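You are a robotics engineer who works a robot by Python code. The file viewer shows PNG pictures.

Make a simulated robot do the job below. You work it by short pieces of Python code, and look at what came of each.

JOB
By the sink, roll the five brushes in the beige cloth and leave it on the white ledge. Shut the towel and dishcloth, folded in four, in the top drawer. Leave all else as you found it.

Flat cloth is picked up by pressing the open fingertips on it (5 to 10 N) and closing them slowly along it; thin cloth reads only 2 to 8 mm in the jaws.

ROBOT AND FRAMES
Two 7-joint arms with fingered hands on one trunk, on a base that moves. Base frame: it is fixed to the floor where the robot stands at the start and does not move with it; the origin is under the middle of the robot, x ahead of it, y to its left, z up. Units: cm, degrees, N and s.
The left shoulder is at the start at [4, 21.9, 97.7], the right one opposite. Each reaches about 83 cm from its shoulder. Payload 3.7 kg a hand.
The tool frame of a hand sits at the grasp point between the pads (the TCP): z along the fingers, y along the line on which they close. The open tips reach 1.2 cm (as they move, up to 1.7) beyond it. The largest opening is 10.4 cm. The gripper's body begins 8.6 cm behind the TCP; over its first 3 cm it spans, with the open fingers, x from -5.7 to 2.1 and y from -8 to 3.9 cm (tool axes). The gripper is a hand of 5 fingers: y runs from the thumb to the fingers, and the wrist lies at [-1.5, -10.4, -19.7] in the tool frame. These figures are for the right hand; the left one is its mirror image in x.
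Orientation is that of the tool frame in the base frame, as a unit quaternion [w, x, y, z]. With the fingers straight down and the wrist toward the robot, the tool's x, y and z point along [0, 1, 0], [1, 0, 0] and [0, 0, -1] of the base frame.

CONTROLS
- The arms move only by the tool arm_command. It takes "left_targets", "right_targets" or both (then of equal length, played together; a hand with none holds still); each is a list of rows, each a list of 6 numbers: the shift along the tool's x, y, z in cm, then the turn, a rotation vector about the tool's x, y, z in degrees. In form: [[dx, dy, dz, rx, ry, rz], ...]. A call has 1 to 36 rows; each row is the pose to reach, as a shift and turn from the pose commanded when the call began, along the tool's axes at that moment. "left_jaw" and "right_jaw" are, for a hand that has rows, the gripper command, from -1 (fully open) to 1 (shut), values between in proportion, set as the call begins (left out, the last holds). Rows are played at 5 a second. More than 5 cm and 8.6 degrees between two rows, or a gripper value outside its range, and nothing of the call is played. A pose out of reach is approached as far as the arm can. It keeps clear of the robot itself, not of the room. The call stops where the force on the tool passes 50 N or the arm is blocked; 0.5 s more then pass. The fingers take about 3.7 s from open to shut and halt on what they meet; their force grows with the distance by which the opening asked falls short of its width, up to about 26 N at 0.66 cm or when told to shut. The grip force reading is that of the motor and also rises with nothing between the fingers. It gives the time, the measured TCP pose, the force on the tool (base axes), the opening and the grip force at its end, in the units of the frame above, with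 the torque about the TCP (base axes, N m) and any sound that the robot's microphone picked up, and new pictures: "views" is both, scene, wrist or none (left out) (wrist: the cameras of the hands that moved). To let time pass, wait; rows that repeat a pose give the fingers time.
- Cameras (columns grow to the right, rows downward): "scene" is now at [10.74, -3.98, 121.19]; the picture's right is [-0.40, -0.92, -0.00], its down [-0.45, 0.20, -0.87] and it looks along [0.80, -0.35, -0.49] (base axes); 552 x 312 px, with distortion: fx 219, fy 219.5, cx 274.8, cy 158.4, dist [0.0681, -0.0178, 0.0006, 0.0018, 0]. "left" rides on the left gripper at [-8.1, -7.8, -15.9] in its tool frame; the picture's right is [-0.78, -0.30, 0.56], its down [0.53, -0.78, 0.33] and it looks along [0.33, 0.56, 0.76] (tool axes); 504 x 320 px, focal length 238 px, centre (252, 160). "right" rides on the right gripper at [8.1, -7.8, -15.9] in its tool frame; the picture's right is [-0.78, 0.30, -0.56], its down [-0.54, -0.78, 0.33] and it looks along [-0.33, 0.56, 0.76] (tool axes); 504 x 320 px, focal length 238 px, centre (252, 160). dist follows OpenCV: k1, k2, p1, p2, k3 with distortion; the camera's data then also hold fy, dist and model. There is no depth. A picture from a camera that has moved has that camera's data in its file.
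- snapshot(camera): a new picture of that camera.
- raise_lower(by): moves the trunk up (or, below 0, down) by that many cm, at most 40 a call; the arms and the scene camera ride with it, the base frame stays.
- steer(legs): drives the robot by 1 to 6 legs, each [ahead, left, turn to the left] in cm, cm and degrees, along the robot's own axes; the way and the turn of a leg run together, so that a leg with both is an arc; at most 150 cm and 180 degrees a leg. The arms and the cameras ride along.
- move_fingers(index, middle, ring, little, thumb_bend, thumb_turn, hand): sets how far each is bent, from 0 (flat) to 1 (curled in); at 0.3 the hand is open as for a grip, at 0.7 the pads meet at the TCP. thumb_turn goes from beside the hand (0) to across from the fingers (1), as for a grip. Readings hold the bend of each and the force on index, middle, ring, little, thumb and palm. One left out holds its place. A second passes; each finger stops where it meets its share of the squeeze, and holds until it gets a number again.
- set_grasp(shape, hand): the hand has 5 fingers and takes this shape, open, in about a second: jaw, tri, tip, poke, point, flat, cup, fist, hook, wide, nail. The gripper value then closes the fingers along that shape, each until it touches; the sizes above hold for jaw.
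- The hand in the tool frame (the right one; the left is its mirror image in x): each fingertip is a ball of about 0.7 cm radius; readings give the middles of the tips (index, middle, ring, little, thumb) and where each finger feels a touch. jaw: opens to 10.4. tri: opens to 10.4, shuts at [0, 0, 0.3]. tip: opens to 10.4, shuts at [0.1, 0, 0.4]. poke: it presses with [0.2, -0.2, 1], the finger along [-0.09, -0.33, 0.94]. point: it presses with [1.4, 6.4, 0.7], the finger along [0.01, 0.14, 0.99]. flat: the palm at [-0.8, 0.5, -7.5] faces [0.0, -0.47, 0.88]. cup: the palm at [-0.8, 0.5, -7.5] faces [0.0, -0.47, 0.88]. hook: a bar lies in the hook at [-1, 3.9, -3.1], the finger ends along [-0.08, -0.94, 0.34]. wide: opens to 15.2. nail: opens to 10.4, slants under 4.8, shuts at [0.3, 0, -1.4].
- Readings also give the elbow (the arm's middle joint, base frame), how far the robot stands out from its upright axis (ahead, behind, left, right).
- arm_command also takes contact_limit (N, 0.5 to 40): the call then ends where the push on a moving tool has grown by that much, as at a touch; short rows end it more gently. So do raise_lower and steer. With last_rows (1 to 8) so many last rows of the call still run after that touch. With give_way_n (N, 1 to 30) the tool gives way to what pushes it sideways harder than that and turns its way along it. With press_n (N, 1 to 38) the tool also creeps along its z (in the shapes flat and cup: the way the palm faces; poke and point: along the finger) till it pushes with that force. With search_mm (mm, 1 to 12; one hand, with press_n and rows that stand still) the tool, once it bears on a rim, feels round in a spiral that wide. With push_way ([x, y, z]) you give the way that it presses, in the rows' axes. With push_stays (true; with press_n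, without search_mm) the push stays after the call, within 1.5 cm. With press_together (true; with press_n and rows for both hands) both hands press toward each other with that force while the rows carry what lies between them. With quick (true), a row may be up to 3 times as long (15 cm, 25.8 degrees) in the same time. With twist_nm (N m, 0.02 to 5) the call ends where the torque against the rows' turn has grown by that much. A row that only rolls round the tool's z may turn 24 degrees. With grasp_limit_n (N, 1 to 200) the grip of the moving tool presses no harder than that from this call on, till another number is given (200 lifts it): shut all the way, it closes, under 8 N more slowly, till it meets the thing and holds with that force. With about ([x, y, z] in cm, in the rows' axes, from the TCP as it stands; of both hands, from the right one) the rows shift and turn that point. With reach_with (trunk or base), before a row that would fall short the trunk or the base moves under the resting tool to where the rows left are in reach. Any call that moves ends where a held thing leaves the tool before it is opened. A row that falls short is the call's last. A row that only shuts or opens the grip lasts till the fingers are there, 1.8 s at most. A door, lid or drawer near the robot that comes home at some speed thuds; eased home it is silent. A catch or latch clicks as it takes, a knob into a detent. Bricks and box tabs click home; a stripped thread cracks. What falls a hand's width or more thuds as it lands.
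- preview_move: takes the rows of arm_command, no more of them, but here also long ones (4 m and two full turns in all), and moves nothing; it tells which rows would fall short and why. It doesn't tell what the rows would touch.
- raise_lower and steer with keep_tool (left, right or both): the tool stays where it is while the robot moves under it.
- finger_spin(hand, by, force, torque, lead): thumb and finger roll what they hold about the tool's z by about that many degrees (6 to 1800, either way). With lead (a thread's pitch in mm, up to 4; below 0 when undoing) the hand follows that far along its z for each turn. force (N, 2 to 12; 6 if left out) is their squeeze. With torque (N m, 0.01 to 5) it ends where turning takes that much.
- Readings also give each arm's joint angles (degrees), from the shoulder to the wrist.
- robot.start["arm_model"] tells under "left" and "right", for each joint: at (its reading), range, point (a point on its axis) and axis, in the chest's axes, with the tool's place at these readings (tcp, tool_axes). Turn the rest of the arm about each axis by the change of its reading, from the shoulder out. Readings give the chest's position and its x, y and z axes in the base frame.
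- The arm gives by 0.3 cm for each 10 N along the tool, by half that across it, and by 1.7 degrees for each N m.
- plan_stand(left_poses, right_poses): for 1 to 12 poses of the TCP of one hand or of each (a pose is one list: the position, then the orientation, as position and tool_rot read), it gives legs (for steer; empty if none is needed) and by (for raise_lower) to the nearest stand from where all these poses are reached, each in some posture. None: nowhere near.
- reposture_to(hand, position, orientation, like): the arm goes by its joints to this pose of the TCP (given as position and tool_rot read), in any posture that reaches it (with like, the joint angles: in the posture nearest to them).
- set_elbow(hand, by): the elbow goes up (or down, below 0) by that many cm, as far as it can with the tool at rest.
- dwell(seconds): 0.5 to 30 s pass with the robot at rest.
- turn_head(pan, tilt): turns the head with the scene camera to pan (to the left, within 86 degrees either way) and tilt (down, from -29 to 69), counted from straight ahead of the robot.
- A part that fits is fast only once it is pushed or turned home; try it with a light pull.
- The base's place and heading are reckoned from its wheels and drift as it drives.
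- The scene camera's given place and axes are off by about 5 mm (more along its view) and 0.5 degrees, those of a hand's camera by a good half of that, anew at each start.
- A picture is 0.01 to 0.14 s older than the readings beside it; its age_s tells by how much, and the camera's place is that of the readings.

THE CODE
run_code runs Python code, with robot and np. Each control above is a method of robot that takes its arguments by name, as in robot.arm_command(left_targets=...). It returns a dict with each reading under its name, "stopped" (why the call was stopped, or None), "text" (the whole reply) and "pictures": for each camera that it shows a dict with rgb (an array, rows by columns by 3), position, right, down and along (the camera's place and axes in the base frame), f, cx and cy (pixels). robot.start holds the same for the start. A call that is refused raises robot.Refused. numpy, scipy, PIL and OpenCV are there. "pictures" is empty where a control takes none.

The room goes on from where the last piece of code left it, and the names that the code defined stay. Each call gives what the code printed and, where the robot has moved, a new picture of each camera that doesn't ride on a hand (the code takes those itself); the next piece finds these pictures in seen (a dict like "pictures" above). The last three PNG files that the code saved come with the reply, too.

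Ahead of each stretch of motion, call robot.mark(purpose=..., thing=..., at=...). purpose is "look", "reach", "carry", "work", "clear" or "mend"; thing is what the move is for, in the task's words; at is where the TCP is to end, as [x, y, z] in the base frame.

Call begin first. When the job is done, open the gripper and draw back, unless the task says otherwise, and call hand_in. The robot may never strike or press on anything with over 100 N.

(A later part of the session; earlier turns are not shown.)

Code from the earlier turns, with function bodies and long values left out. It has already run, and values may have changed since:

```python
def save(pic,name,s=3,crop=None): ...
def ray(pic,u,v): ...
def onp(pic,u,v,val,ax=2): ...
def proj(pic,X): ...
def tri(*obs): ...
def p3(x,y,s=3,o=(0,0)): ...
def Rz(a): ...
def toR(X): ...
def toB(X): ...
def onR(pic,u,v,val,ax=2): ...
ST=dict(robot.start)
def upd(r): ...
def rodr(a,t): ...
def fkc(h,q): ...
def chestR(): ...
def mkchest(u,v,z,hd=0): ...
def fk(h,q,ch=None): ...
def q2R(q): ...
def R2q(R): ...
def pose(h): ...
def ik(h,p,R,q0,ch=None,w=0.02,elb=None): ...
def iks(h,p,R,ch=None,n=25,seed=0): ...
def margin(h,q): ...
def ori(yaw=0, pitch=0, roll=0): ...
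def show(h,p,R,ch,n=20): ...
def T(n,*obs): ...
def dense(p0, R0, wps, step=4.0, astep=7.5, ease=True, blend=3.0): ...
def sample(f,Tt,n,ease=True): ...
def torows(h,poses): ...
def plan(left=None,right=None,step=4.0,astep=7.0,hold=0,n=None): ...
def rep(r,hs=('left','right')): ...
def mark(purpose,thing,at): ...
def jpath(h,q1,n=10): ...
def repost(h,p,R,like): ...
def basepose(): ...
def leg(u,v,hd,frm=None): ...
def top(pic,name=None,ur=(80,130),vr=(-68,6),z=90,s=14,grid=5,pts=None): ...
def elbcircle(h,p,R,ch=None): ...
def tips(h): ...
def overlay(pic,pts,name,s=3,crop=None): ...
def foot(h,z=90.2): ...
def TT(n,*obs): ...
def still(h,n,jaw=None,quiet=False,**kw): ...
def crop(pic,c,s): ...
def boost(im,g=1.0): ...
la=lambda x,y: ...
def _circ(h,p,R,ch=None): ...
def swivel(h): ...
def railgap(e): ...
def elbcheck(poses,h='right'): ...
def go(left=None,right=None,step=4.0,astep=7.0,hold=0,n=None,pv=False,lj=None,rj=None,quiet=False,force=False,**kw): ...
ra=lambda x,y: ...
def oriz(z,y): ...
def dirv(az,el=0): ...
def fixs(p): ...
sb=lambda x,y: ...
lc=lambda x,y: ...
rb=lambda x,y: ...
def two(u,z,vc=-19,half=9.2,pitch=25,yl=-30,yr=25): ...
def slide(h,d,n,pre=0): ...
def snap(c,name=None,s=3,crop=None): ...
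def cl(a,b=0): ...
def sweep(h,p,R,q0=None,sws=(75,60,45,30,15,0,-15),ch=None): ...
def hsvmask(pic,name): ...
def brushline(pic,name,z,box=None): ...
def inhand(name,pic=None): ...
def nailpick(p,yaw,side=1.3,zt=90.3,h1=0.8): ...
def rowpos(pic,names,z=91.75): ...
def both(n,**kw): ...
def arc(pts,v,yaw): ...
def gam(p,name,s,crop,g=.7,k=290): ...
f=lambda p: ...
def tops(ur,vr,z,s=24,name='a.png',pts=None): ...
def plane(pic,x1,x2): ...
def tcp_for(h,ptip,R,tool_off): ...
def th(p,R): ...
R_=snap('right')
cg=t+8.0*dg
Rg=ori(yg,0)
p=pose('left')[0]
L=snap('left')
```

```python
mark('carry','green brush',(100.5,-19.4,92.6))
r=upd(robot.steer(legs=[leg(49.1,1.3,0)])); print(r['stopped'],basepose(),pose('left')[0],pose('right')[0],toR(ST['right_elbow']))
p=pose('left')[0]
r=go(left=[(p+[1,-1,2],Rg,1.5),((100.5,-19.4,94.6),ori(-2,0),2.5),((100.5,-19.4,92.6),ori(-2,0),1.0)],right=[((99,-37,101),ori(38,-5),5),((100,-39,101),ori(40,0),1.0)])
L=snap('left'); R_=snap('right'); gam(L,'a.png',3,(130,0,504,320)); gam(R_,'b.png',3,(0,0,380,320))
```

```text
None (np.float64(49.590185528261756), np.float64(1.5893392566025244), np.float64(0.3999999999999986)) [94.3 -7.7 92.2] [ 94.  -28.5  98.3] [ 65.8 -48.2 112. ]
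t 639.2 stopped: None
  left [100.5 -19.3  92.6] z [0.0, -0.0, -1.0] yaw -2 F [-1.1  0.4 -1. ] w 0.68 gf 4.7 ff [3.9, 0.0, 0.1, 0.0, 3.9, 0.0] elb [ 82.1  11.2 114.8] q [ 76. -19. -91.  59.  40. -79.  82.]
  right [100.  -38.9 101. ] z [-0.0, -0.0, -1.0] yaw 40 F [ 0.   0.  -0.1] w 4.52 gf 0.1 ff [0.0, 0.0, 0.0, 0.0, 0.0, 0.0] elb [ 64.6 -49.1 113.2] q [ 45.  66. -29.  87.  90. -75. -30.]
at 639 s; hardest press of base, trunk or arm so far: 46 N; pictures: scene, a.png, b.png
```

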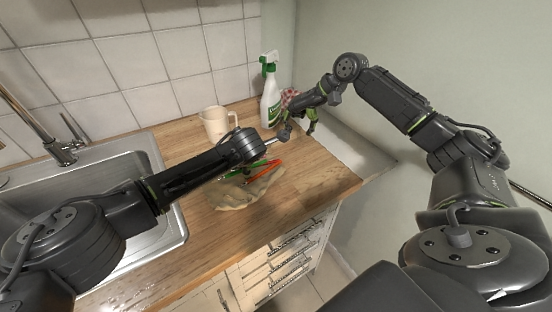

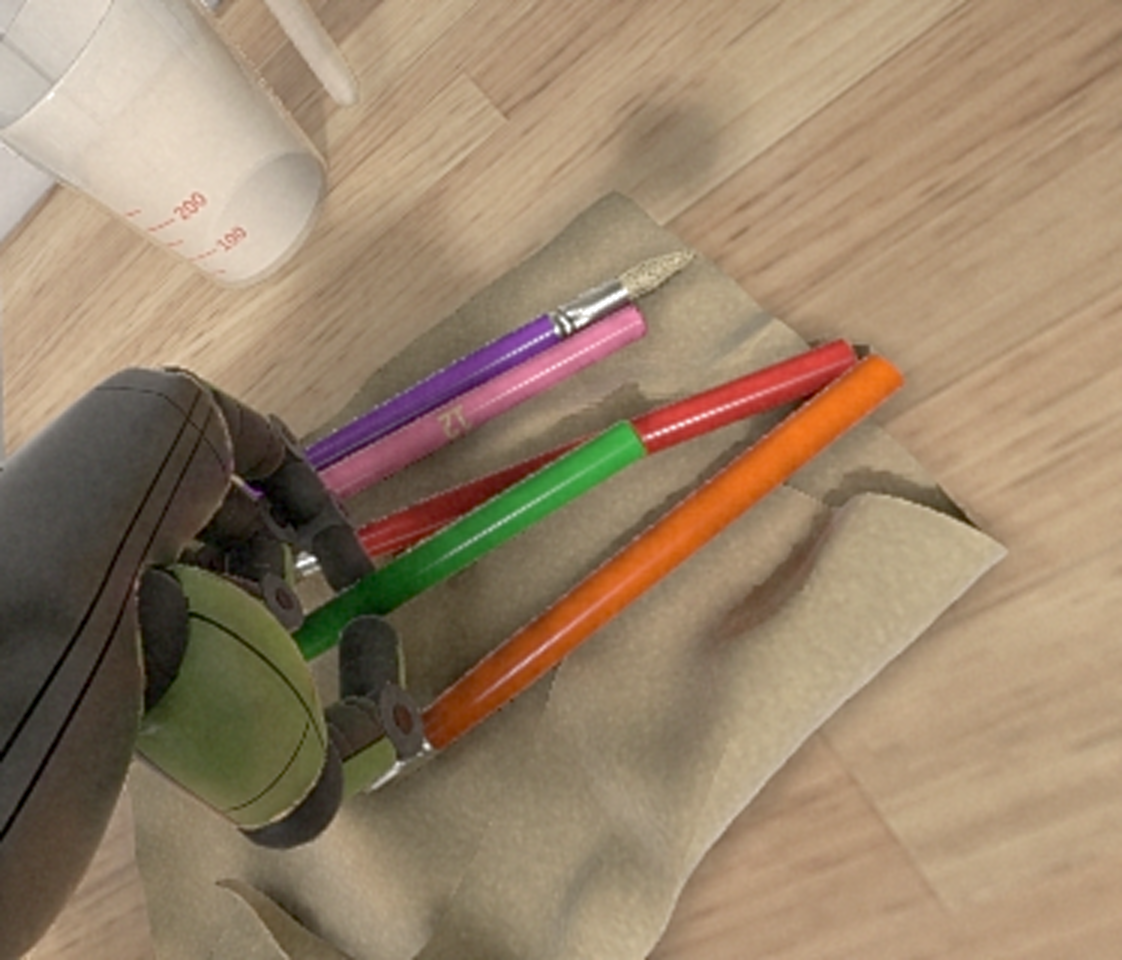

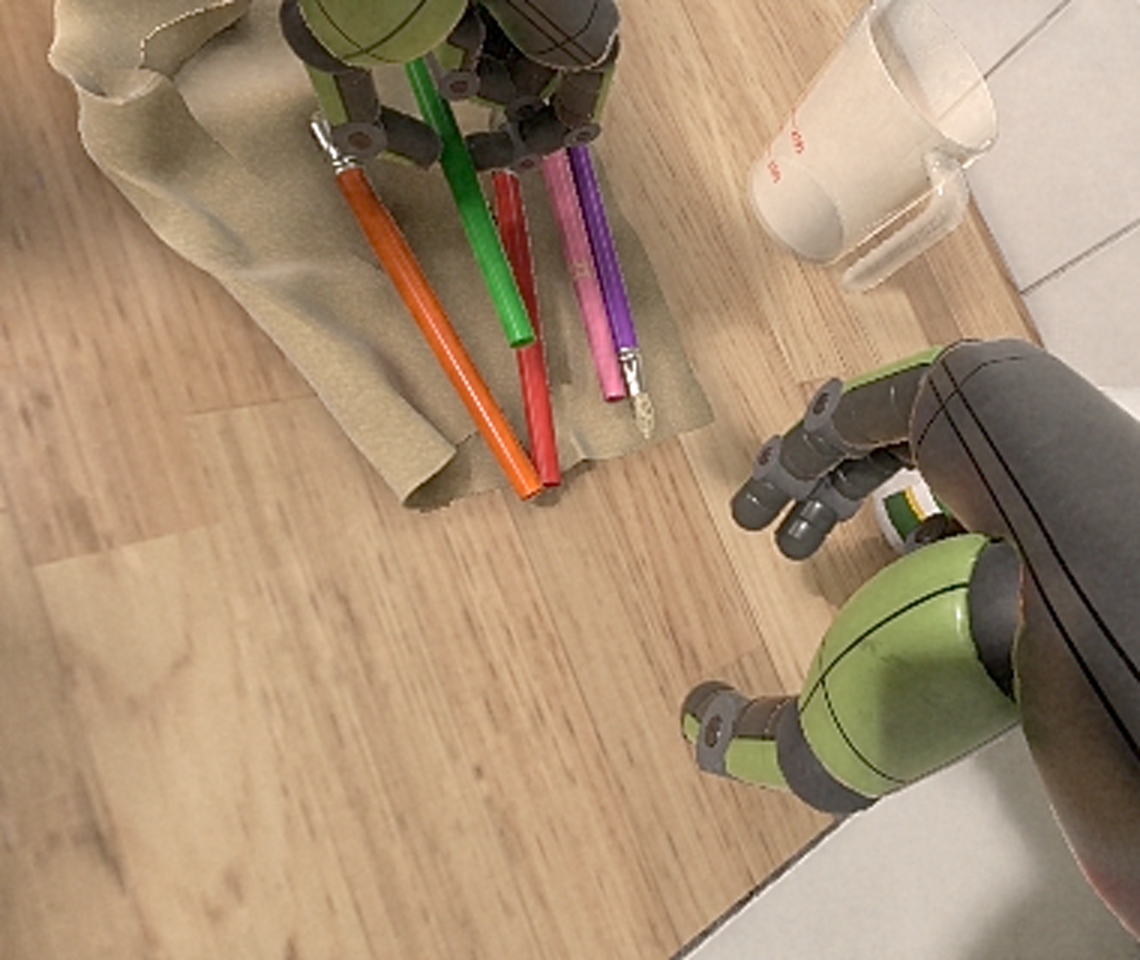

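```python
mark('carry','green brush',(100.5,-19.5,90.5))
r=go(left=[((100.5,-19.6,91.4),ori(-2,0),0.7),((100.5,-19.6,90.45),ori(-2,0),0.4)],contact_limit=2.0)
p=pose('left')[0]
mark('clear','green brush',p+[0,0,5])
r=still('left',3,jaw=0.62,quiet=True)
r=go(left=[(p+[0,0,3],ori(-2,0),1.0),((99,-11,98),ori(-15,0),3)],quiet=True)
upd(robot.set_grasp(shape='tri',hand='left'))
L=snap('left'); R_=snap('right'); S=snap('scene'); gam(L,'a.png',3,(130,0,504,320)); gam(R_,'b.png',3,(0,0,380,320))
tops((84,112),(-38,0),91.6,s=19,name='c.png')
```

```text
t 640.9 stopped: stopped in row 6 (left hand): the force on the tool changed by as much as was asked; the commanded pose now lies on the row's line, as far along as the tool got
  left [100.5 -19.6  91. ] z [-0.0, 0.0, -1.0] yaw -2 F [-1.2  0.5 -0.3] w 0.68 gf 5.5 ff [5.0, 0.1, 0.0, 0.0, 4.0, 0.1] elb [ 81.5  10.5 114. ] q [ 75. -20. -92.  56.  39. -77.  81.]
at 646 s; hardest press of base, trunk or arm so far: 46 N; pictures: scene, a.png, b.png, c.png
```

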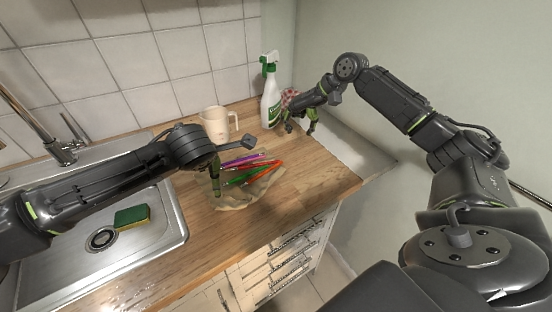

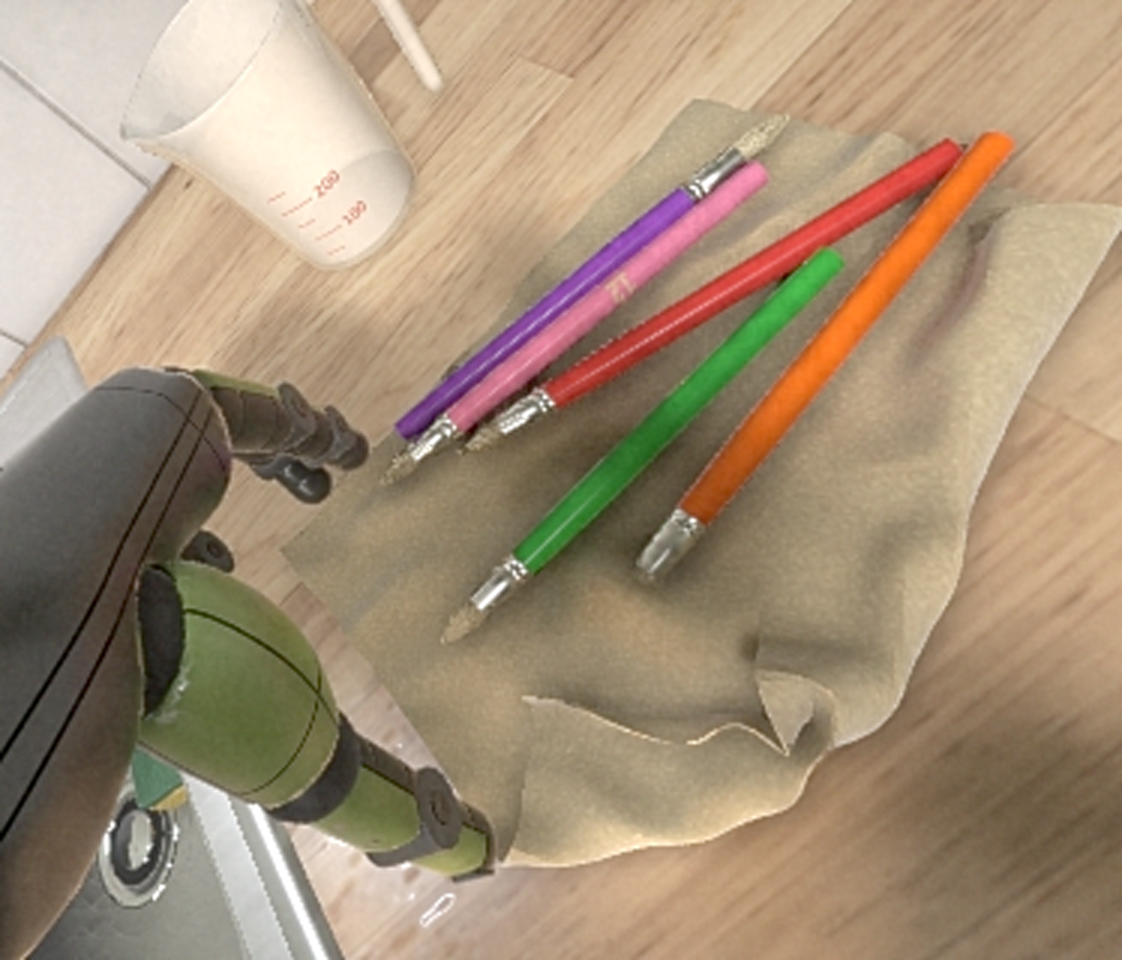

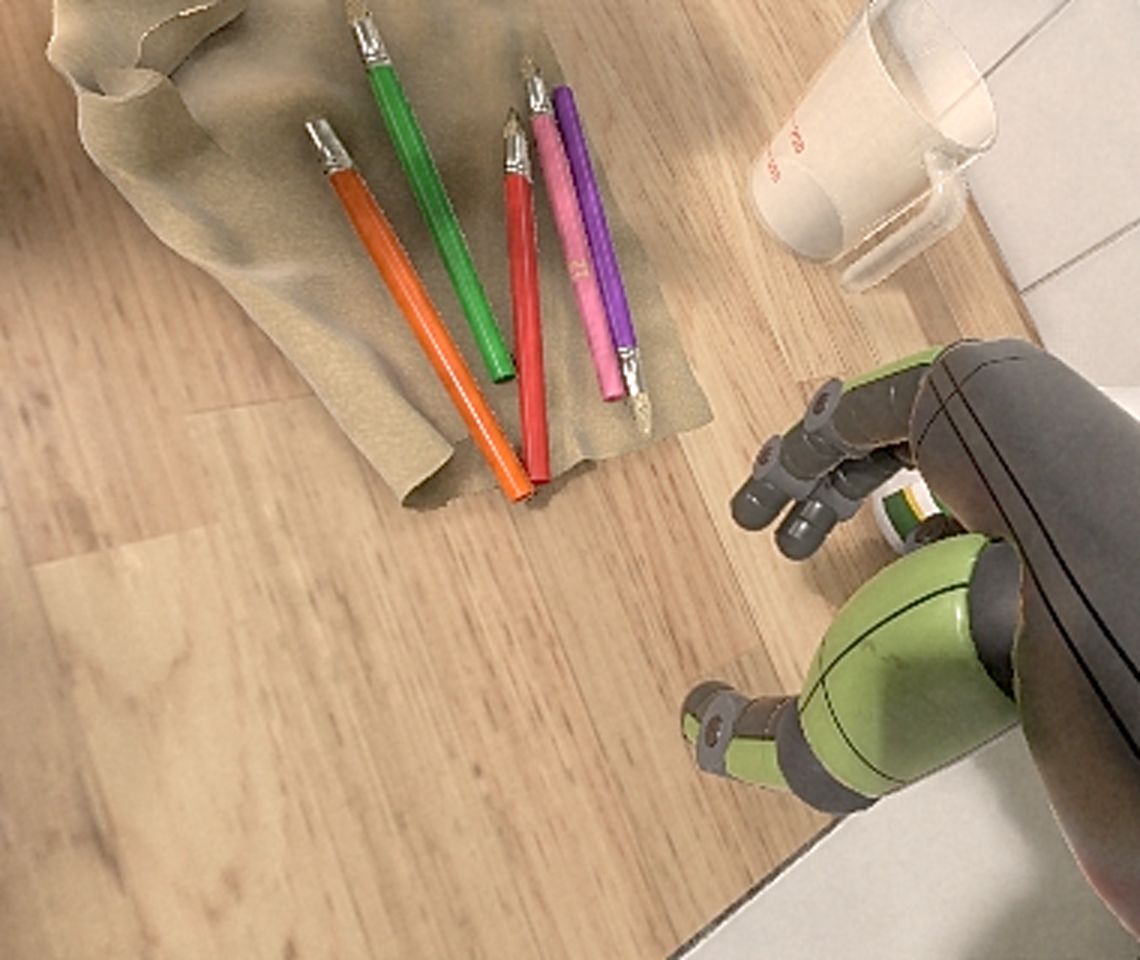

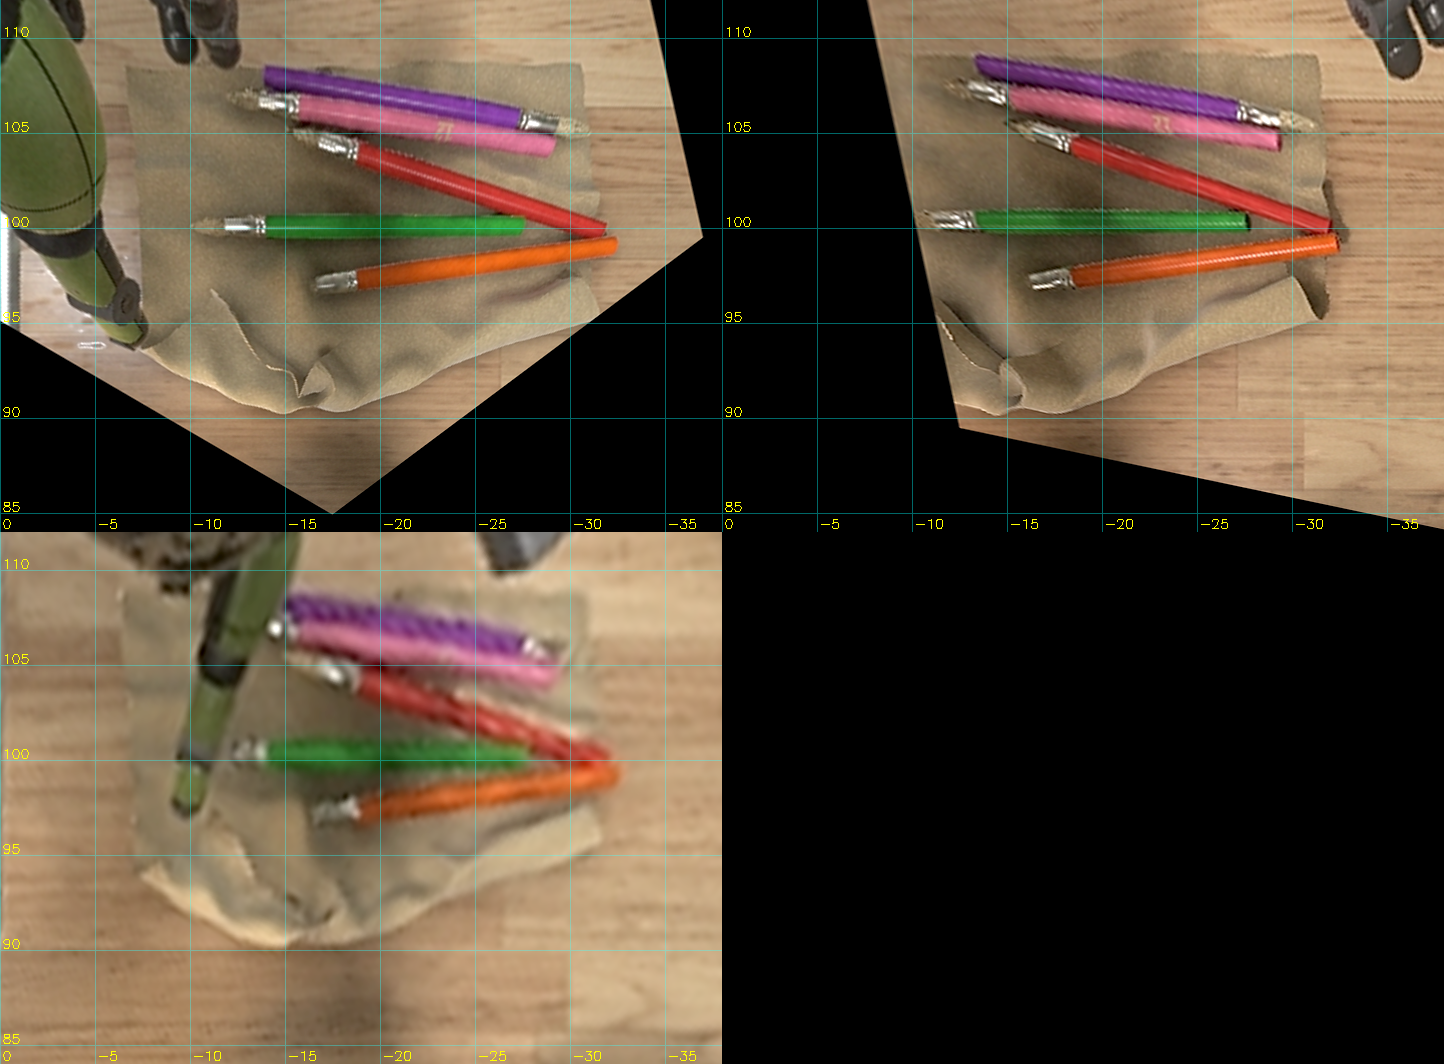

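```python
Rl=ori(-15,-17); off=(0,2.85,0.35)
W=[((95.2,-15.0,95.2),2.0),((95.1,-15.0,92.25),1.0),((93.6,-13.3,92.15),0.9),((92.6,-10.9,92.15),0.9),((89.3,-8.8,92.15),0.9),((84.5,-6.8,92.05),1.0),((83.8,-6.3,95.5),1.5)]
wp=[(tcp_for('left',p,Rl,off),Rl,s) for p,s in W]
mark('mend','beige cloth',wp[-1][0])
r=go(left=wp[:1],lj=0.17,n=9,quiet=True)
r=go(left=wp[1:]+[((92,-3,99),ori(-22,5),3)])
L=snap('left'); R_=snap('right'); S=snap('scene'); gam(L,'a.png',3,(130,0,504,320))
tops((82,112),(-38,0),91.6,s=19,name='c.png')
```

```text
t 653.8 stopped: None
  left [92.1 -2.9 99. ] z [0.08, -0.04, -1.0] yaw -22 F [-1.7  0.5 -0.9] w 4.32 gf 0.0 ff [0.0, 0.0, 0.0, 0.0, 0.0, 0.1] elb [ 83.6  32.5 117.9] q [ 83.  20. -91. 119.  42. -81.  80.]
at 654 s; hardest press of base, trunk or arm so far: 46 N; pictures: scene, a.png, c.png
```

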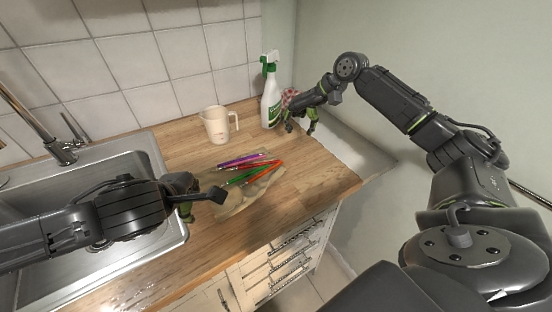

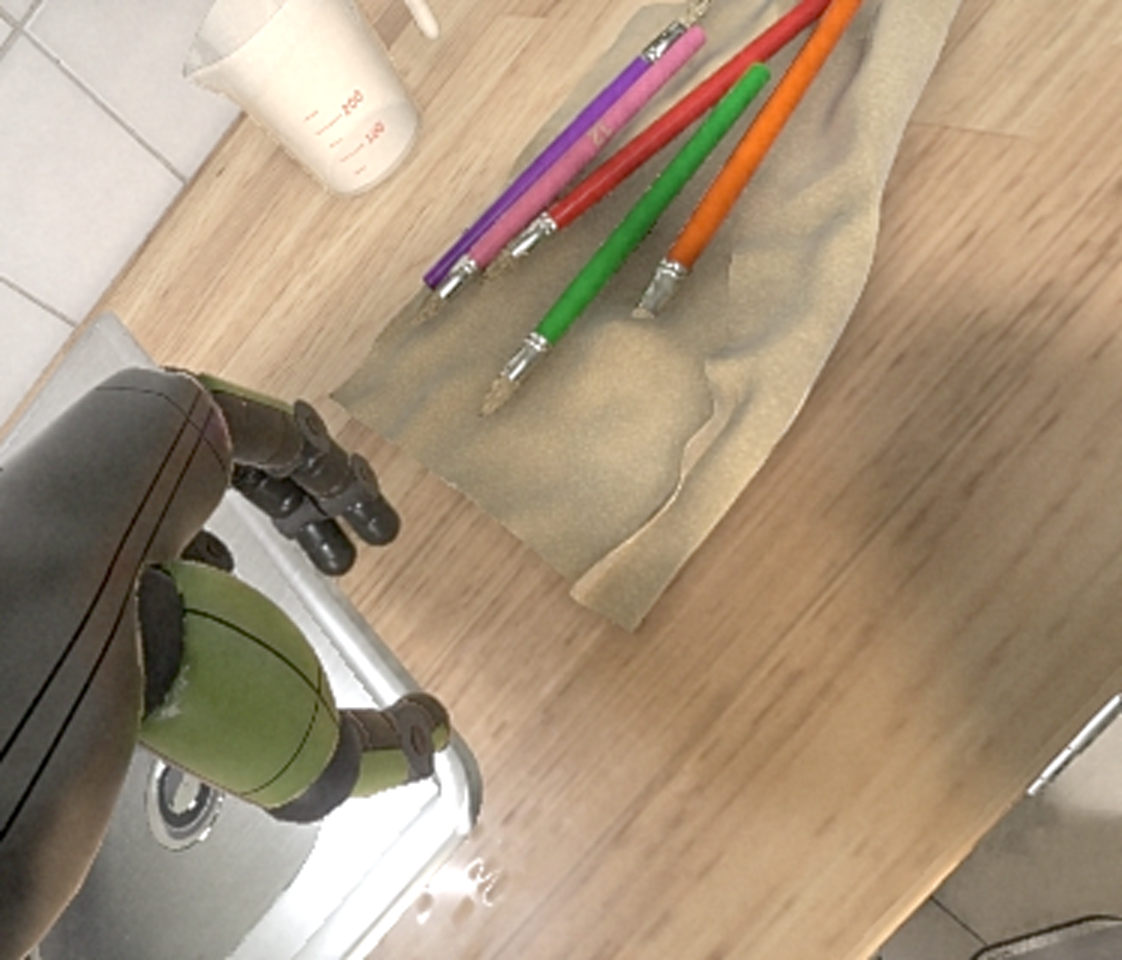

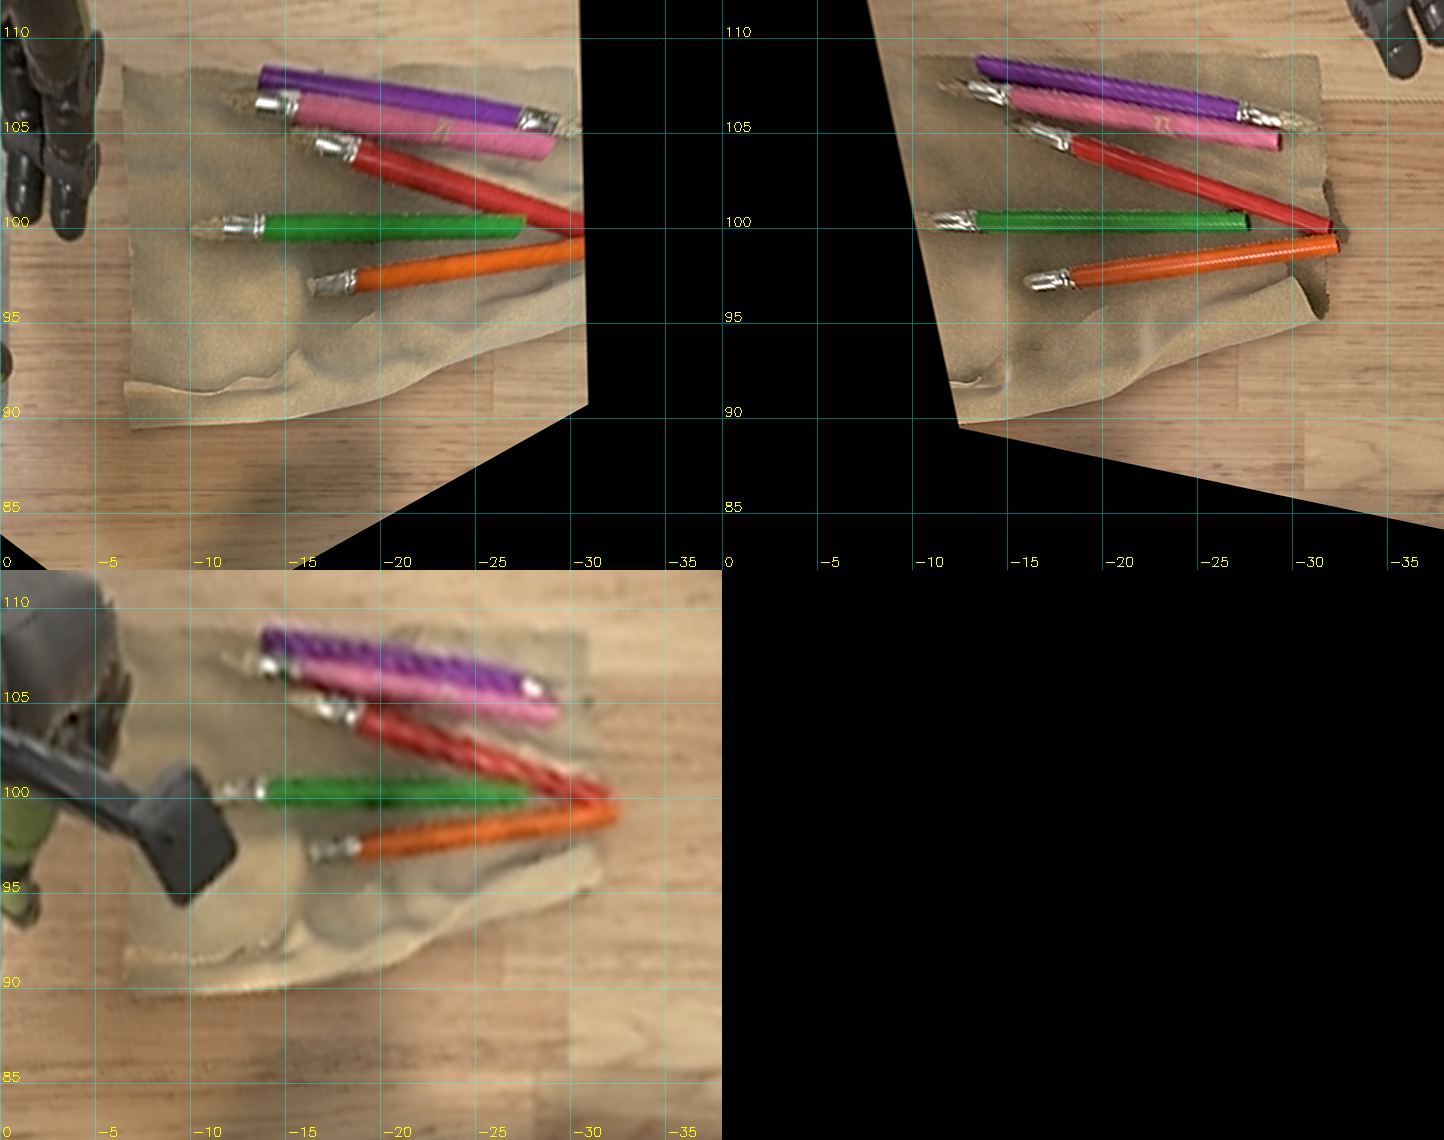

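```python
Rl=ori(-42,-17)
W=[((93.8,-9.5,95.2),2.5),((93.5,-9.5,92.2),1.0),((87.0,-9.0,92.1),0.9)]
wp=[(tcp_for('left',p,Rl,off),Rl,s) for p,s in W]
Rr=ori(58,-24)
W2=[((93.2,-16.8,95.5),3.0),((93.0,-16.8,92.4),1.0),((92.7,-20,92.3),0.9),((93.2,-24,92.3),0.9),((91.3,-27.8,92.3),0.9),((84.5,-30.5,92.25),1.0),((83.8,-31,95.5),1.5)]
wp2=[(tcp_for('right',p,Rr,off),Rr,s) for p,s in W2]
mark('mend','beige cloth',wp[-1][0])
r=go(left=wp,quiet=True)
r=go(left=[(wp[-1][0]+[0,0,-0.8],Rl,0.25)],contact_limit=3.0)
L=snap('left'); gam(L,'a.png',3,(130,0,504,320))
go(right=wp2,pv=True)
```

```text
t 658.8 stopped: stopped in row 4 (left hand): the force on the tool changed by as much as was asked; the commanded pose now lies on the row's line, as far along as the tool got
  left [85.  -7.3 92.9] z [-0.21, 0.19, -0.96] yaw -42 F [-1.6  0.9  1.5] w 4.32 gf 0.1 ff [2.4, 0.0, 0.1, 0.0, 0.0, 0.0] elb [ 84.6  26.2 116.3] q [ 80.   9. -93. 106.  62. -77.  58.]
swivel, rail gap now, with drift: (66, np.float64(2.3), np.float64(2.3))
34 rows: every row is in reach
at 659 s; hardest press of base, trunk or arm so far: 46 N; pictures: scene, a.png
```

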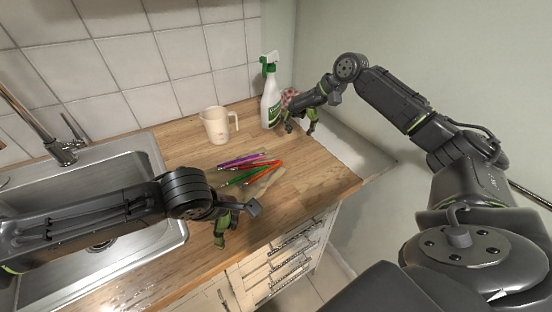

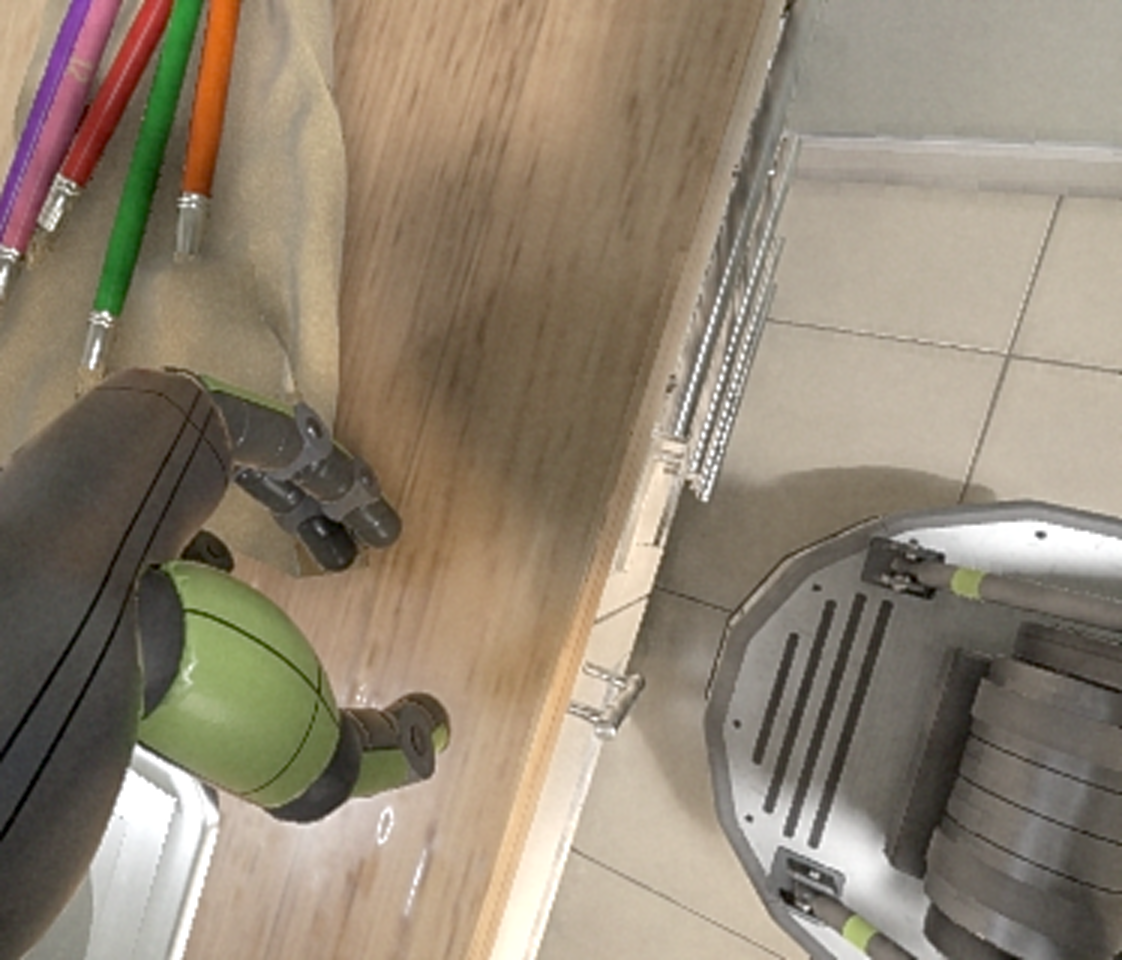

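```python
mark('mend','beige cloth',wp2[0][0])
r=go(right=[((95,-28,100),ori(52,-15),4),wp2[0]])
L=snap('left'); R_=snap('right'); S=snap('scene'); gam(R_,'a.png',3,(60,0,440,320))
tops((82,108),(-36,-2),91.6,s=21,name='c.png')
```

```text
t 660.9 stopped: None
  right [ 91.9 -18.9  97. ] z [-0.22, -0.34, -0.91] yaw 58 F [0.3 0.2 0.1] w 4.52 gf 0.0 ff [0.0, 0.0, 0.0, 0.0, 0.1, 0.1] elb [ 73.9 -41.5 109.4] q [ 56.  44. -49. 109.  72. -98.  -5.]
at 661 s; hardest press of base, trunk or arm so far: 46 N; pictures: scene, a.png, c.png
```

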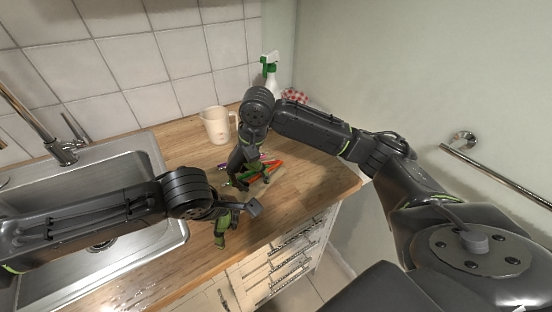

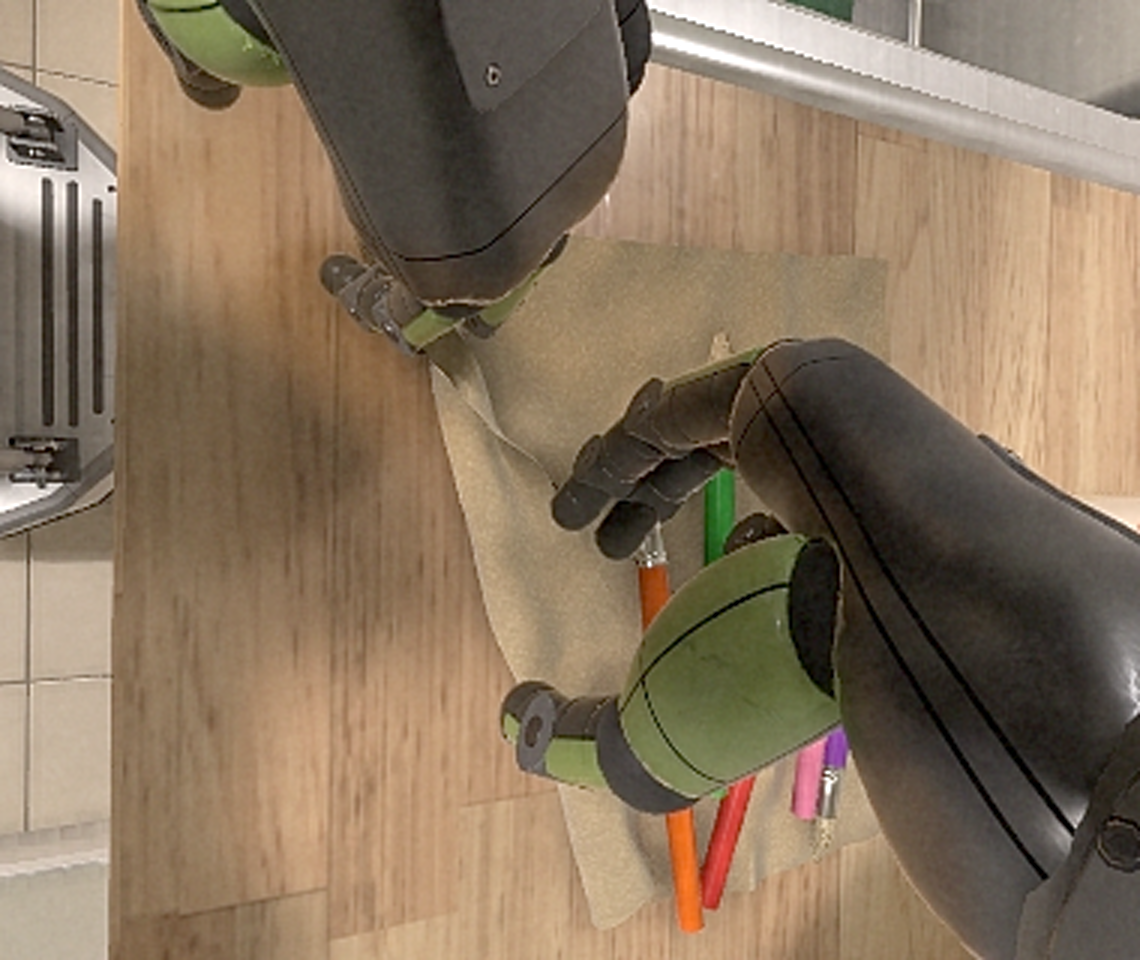

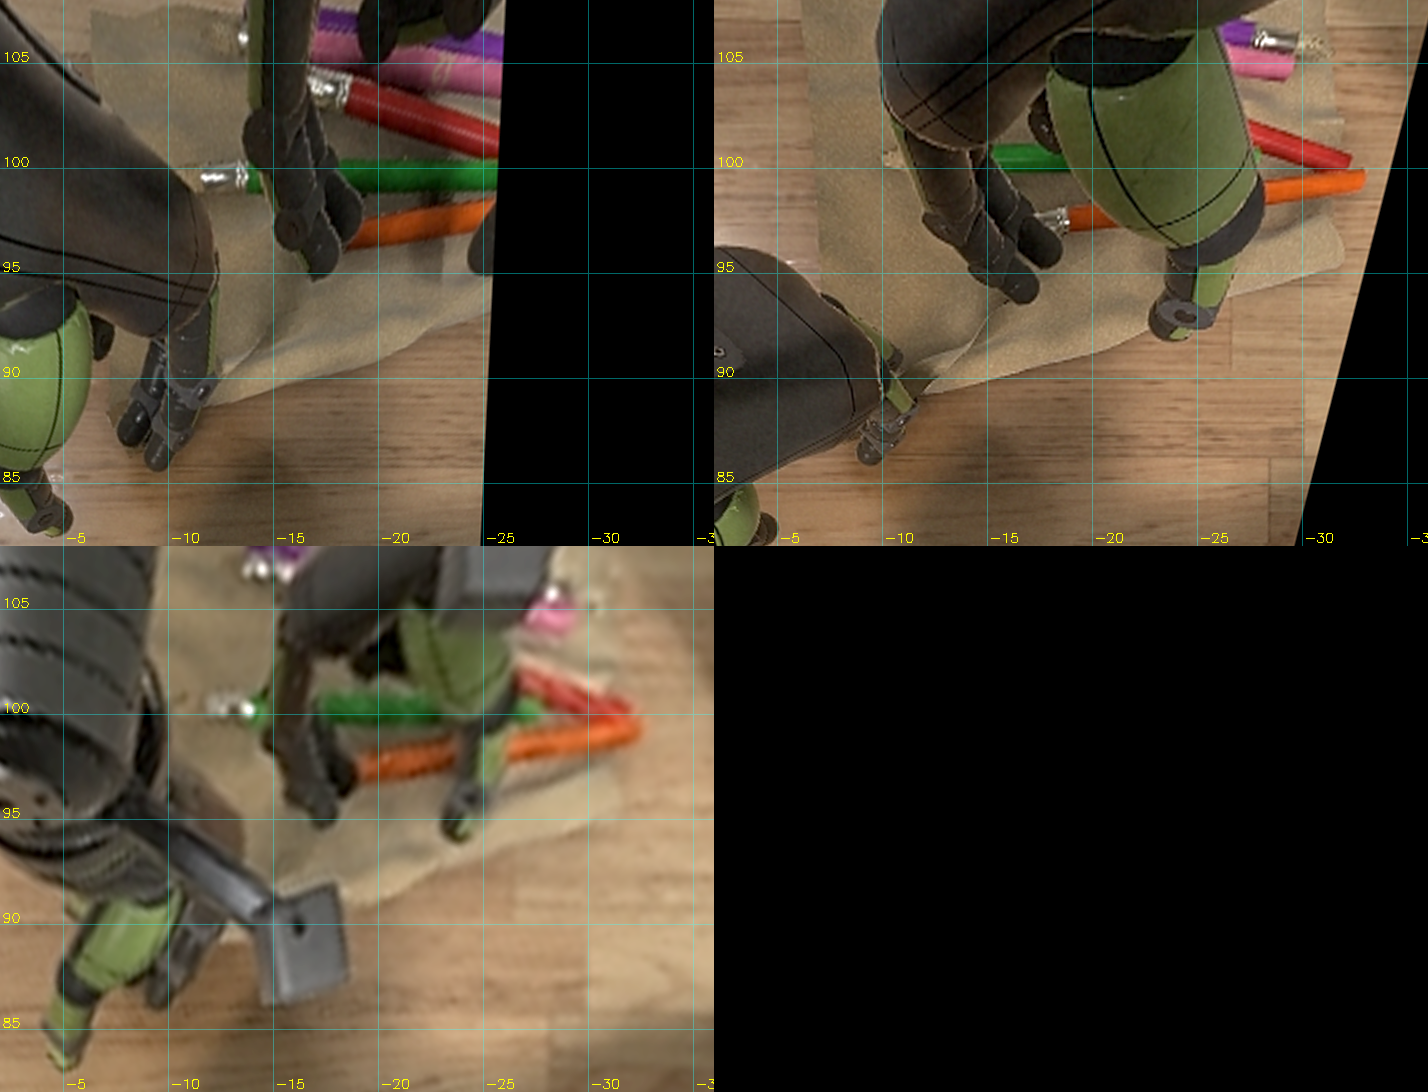

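```python
mark('clear','beige cloth',(92,4,101))
pl=pose('left')[0]
r=go(left=[(pl+[-0.8,0,3],Rl,1.5),((92,4,101),ori(-35,0),4)],quiet=True)
W2=[((94.0,-13.4,94.8),2.0),((93.8,-13.4,92.3),1.0),((92.2,-15.5,92.2),0.8),((92.0,-19.5,92.25),0.9),((92.8,-23.5,92.3),0.9),((91.0,-27.5,92.3),0.9),((84.8,-30.0,92.25),1.0),((84.3,-30.3,95.5),1.5)]
wp2=[(tcp_for('right',p,Rr,off),Rr,s) for p,s in W2]
mark('mend','beige cloth',wp2[-1][0])
r=go(right=wp2[:4])
R_=snap('right'); gam(R_,'a.png',3,(60,0,440,320))
L=snap('left'); gam(L,'b.png',3,(130,0,504,320))
```

```text
t 667.4 stopped: None
  right [ 90.7 -21.7  93.7] z [-0.22, -0.34, -0.91] yaw 58 F [0.1 0.8 0.4] w 4.52 gf 0.1 ff [0.0, 0.1, 0.1, 0.0, 0.1, 0.0] elb [ 70.8 -43.8 108.9] q [ 50.  50. -48. 111.  71. -93.  -9.]
at 668 s; hardest press of base, trunk or arm so far: 46 N; pictures: scene, a.png, b.png
```

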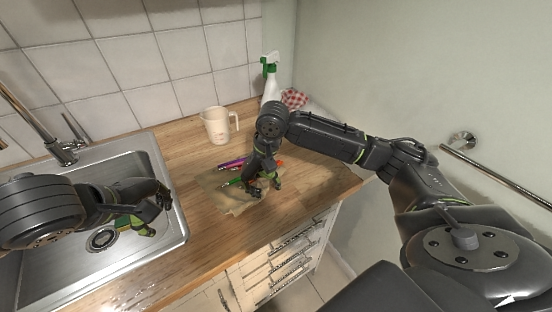

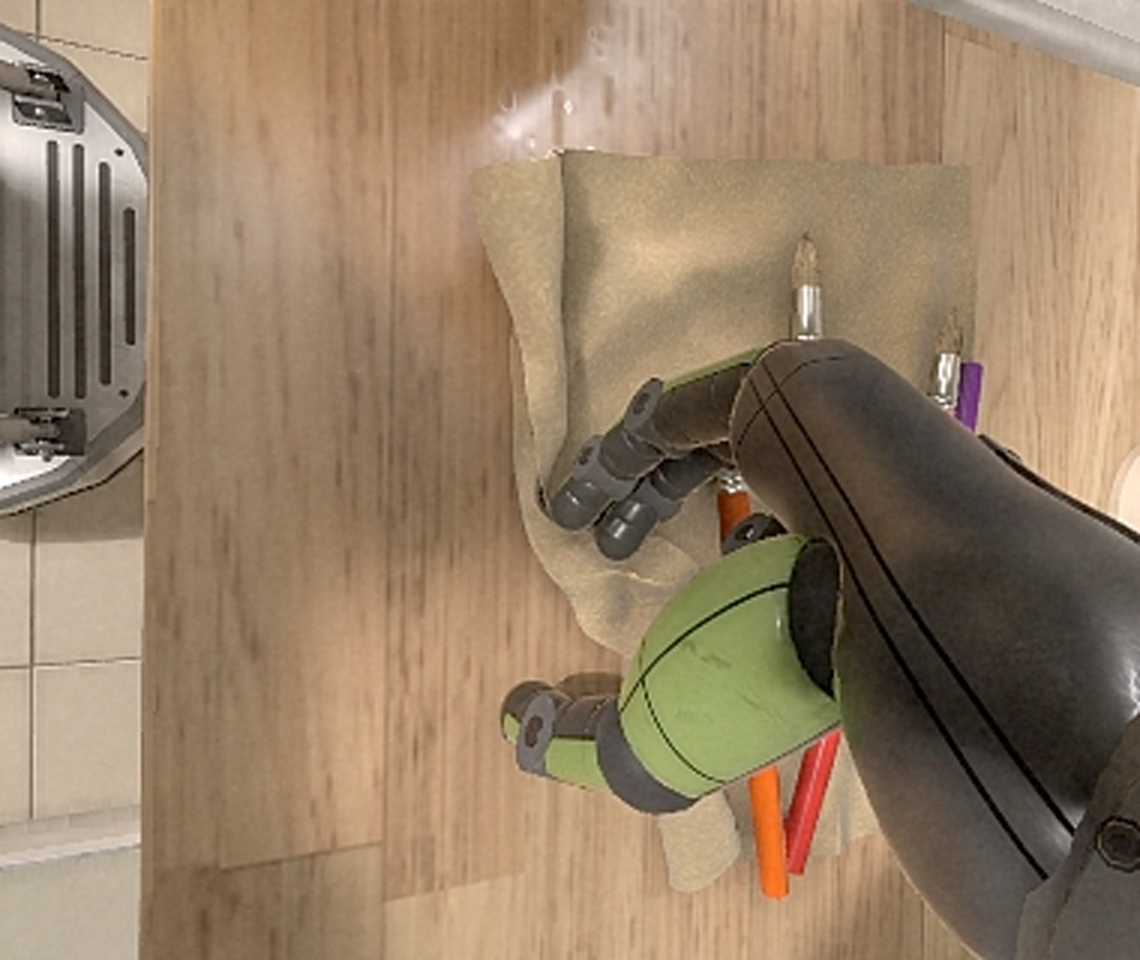

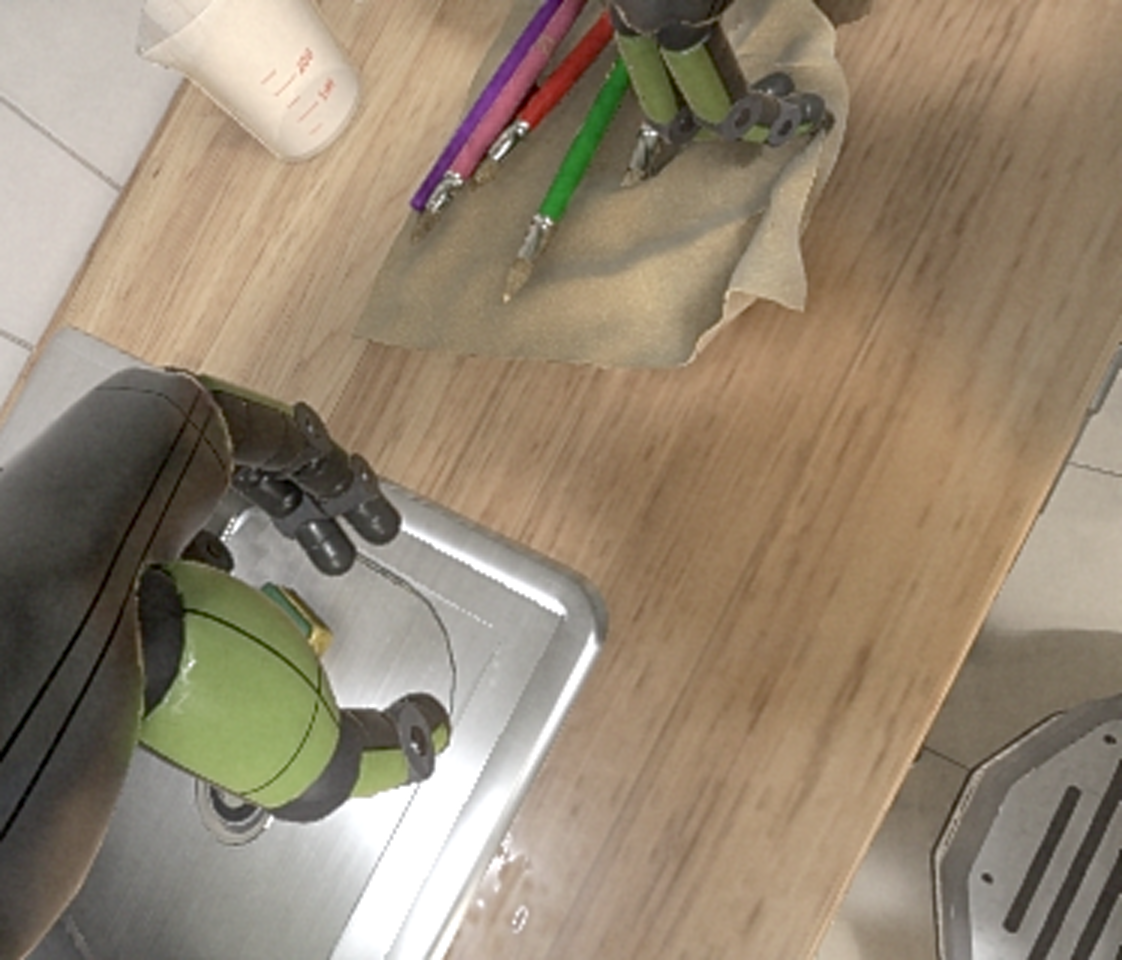

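```python
W2=[((92.8,-22.5,92.2),0.9),((93.2,-25.0,92.2),0.9),((91.0,-27.8,92.2),0.9),((85.5,-30.0,92.15),1.0),((85.0,-30.3,95.5),1.5)]
wp2=[(tcp_for('right',p,Rr,off),Rr,s) for p,s in W2]
r=go(right=wp2+[((95,-33,100),ori(40,-5),3)])
L=snap('left'); R_=snap('right'); S=snap('scene'); gam(R_,'a.png',3,(0,0,380,320))
tops((82,112),(-38,0),91.6,s=19,name='c.png')
```

```text
t 672.8 stopped: None
  right [ 95. -33. 100.] z [-0.06, -0.05, -1.0] yaw 40 F [-0.2  0.1 -0.1] w 4.52 gf 0.0 ff [0.0, 0.0, 0.0, 0.0, 0.0, 0.0] elb [ 62.2 -50.3 114.9] q [ 43.  72. -35. 105.  88. -71. -15.]
at 673 s; hardest press of base, trunk or arm so far: 46 N; pictures: scene, a.png, c.png
```

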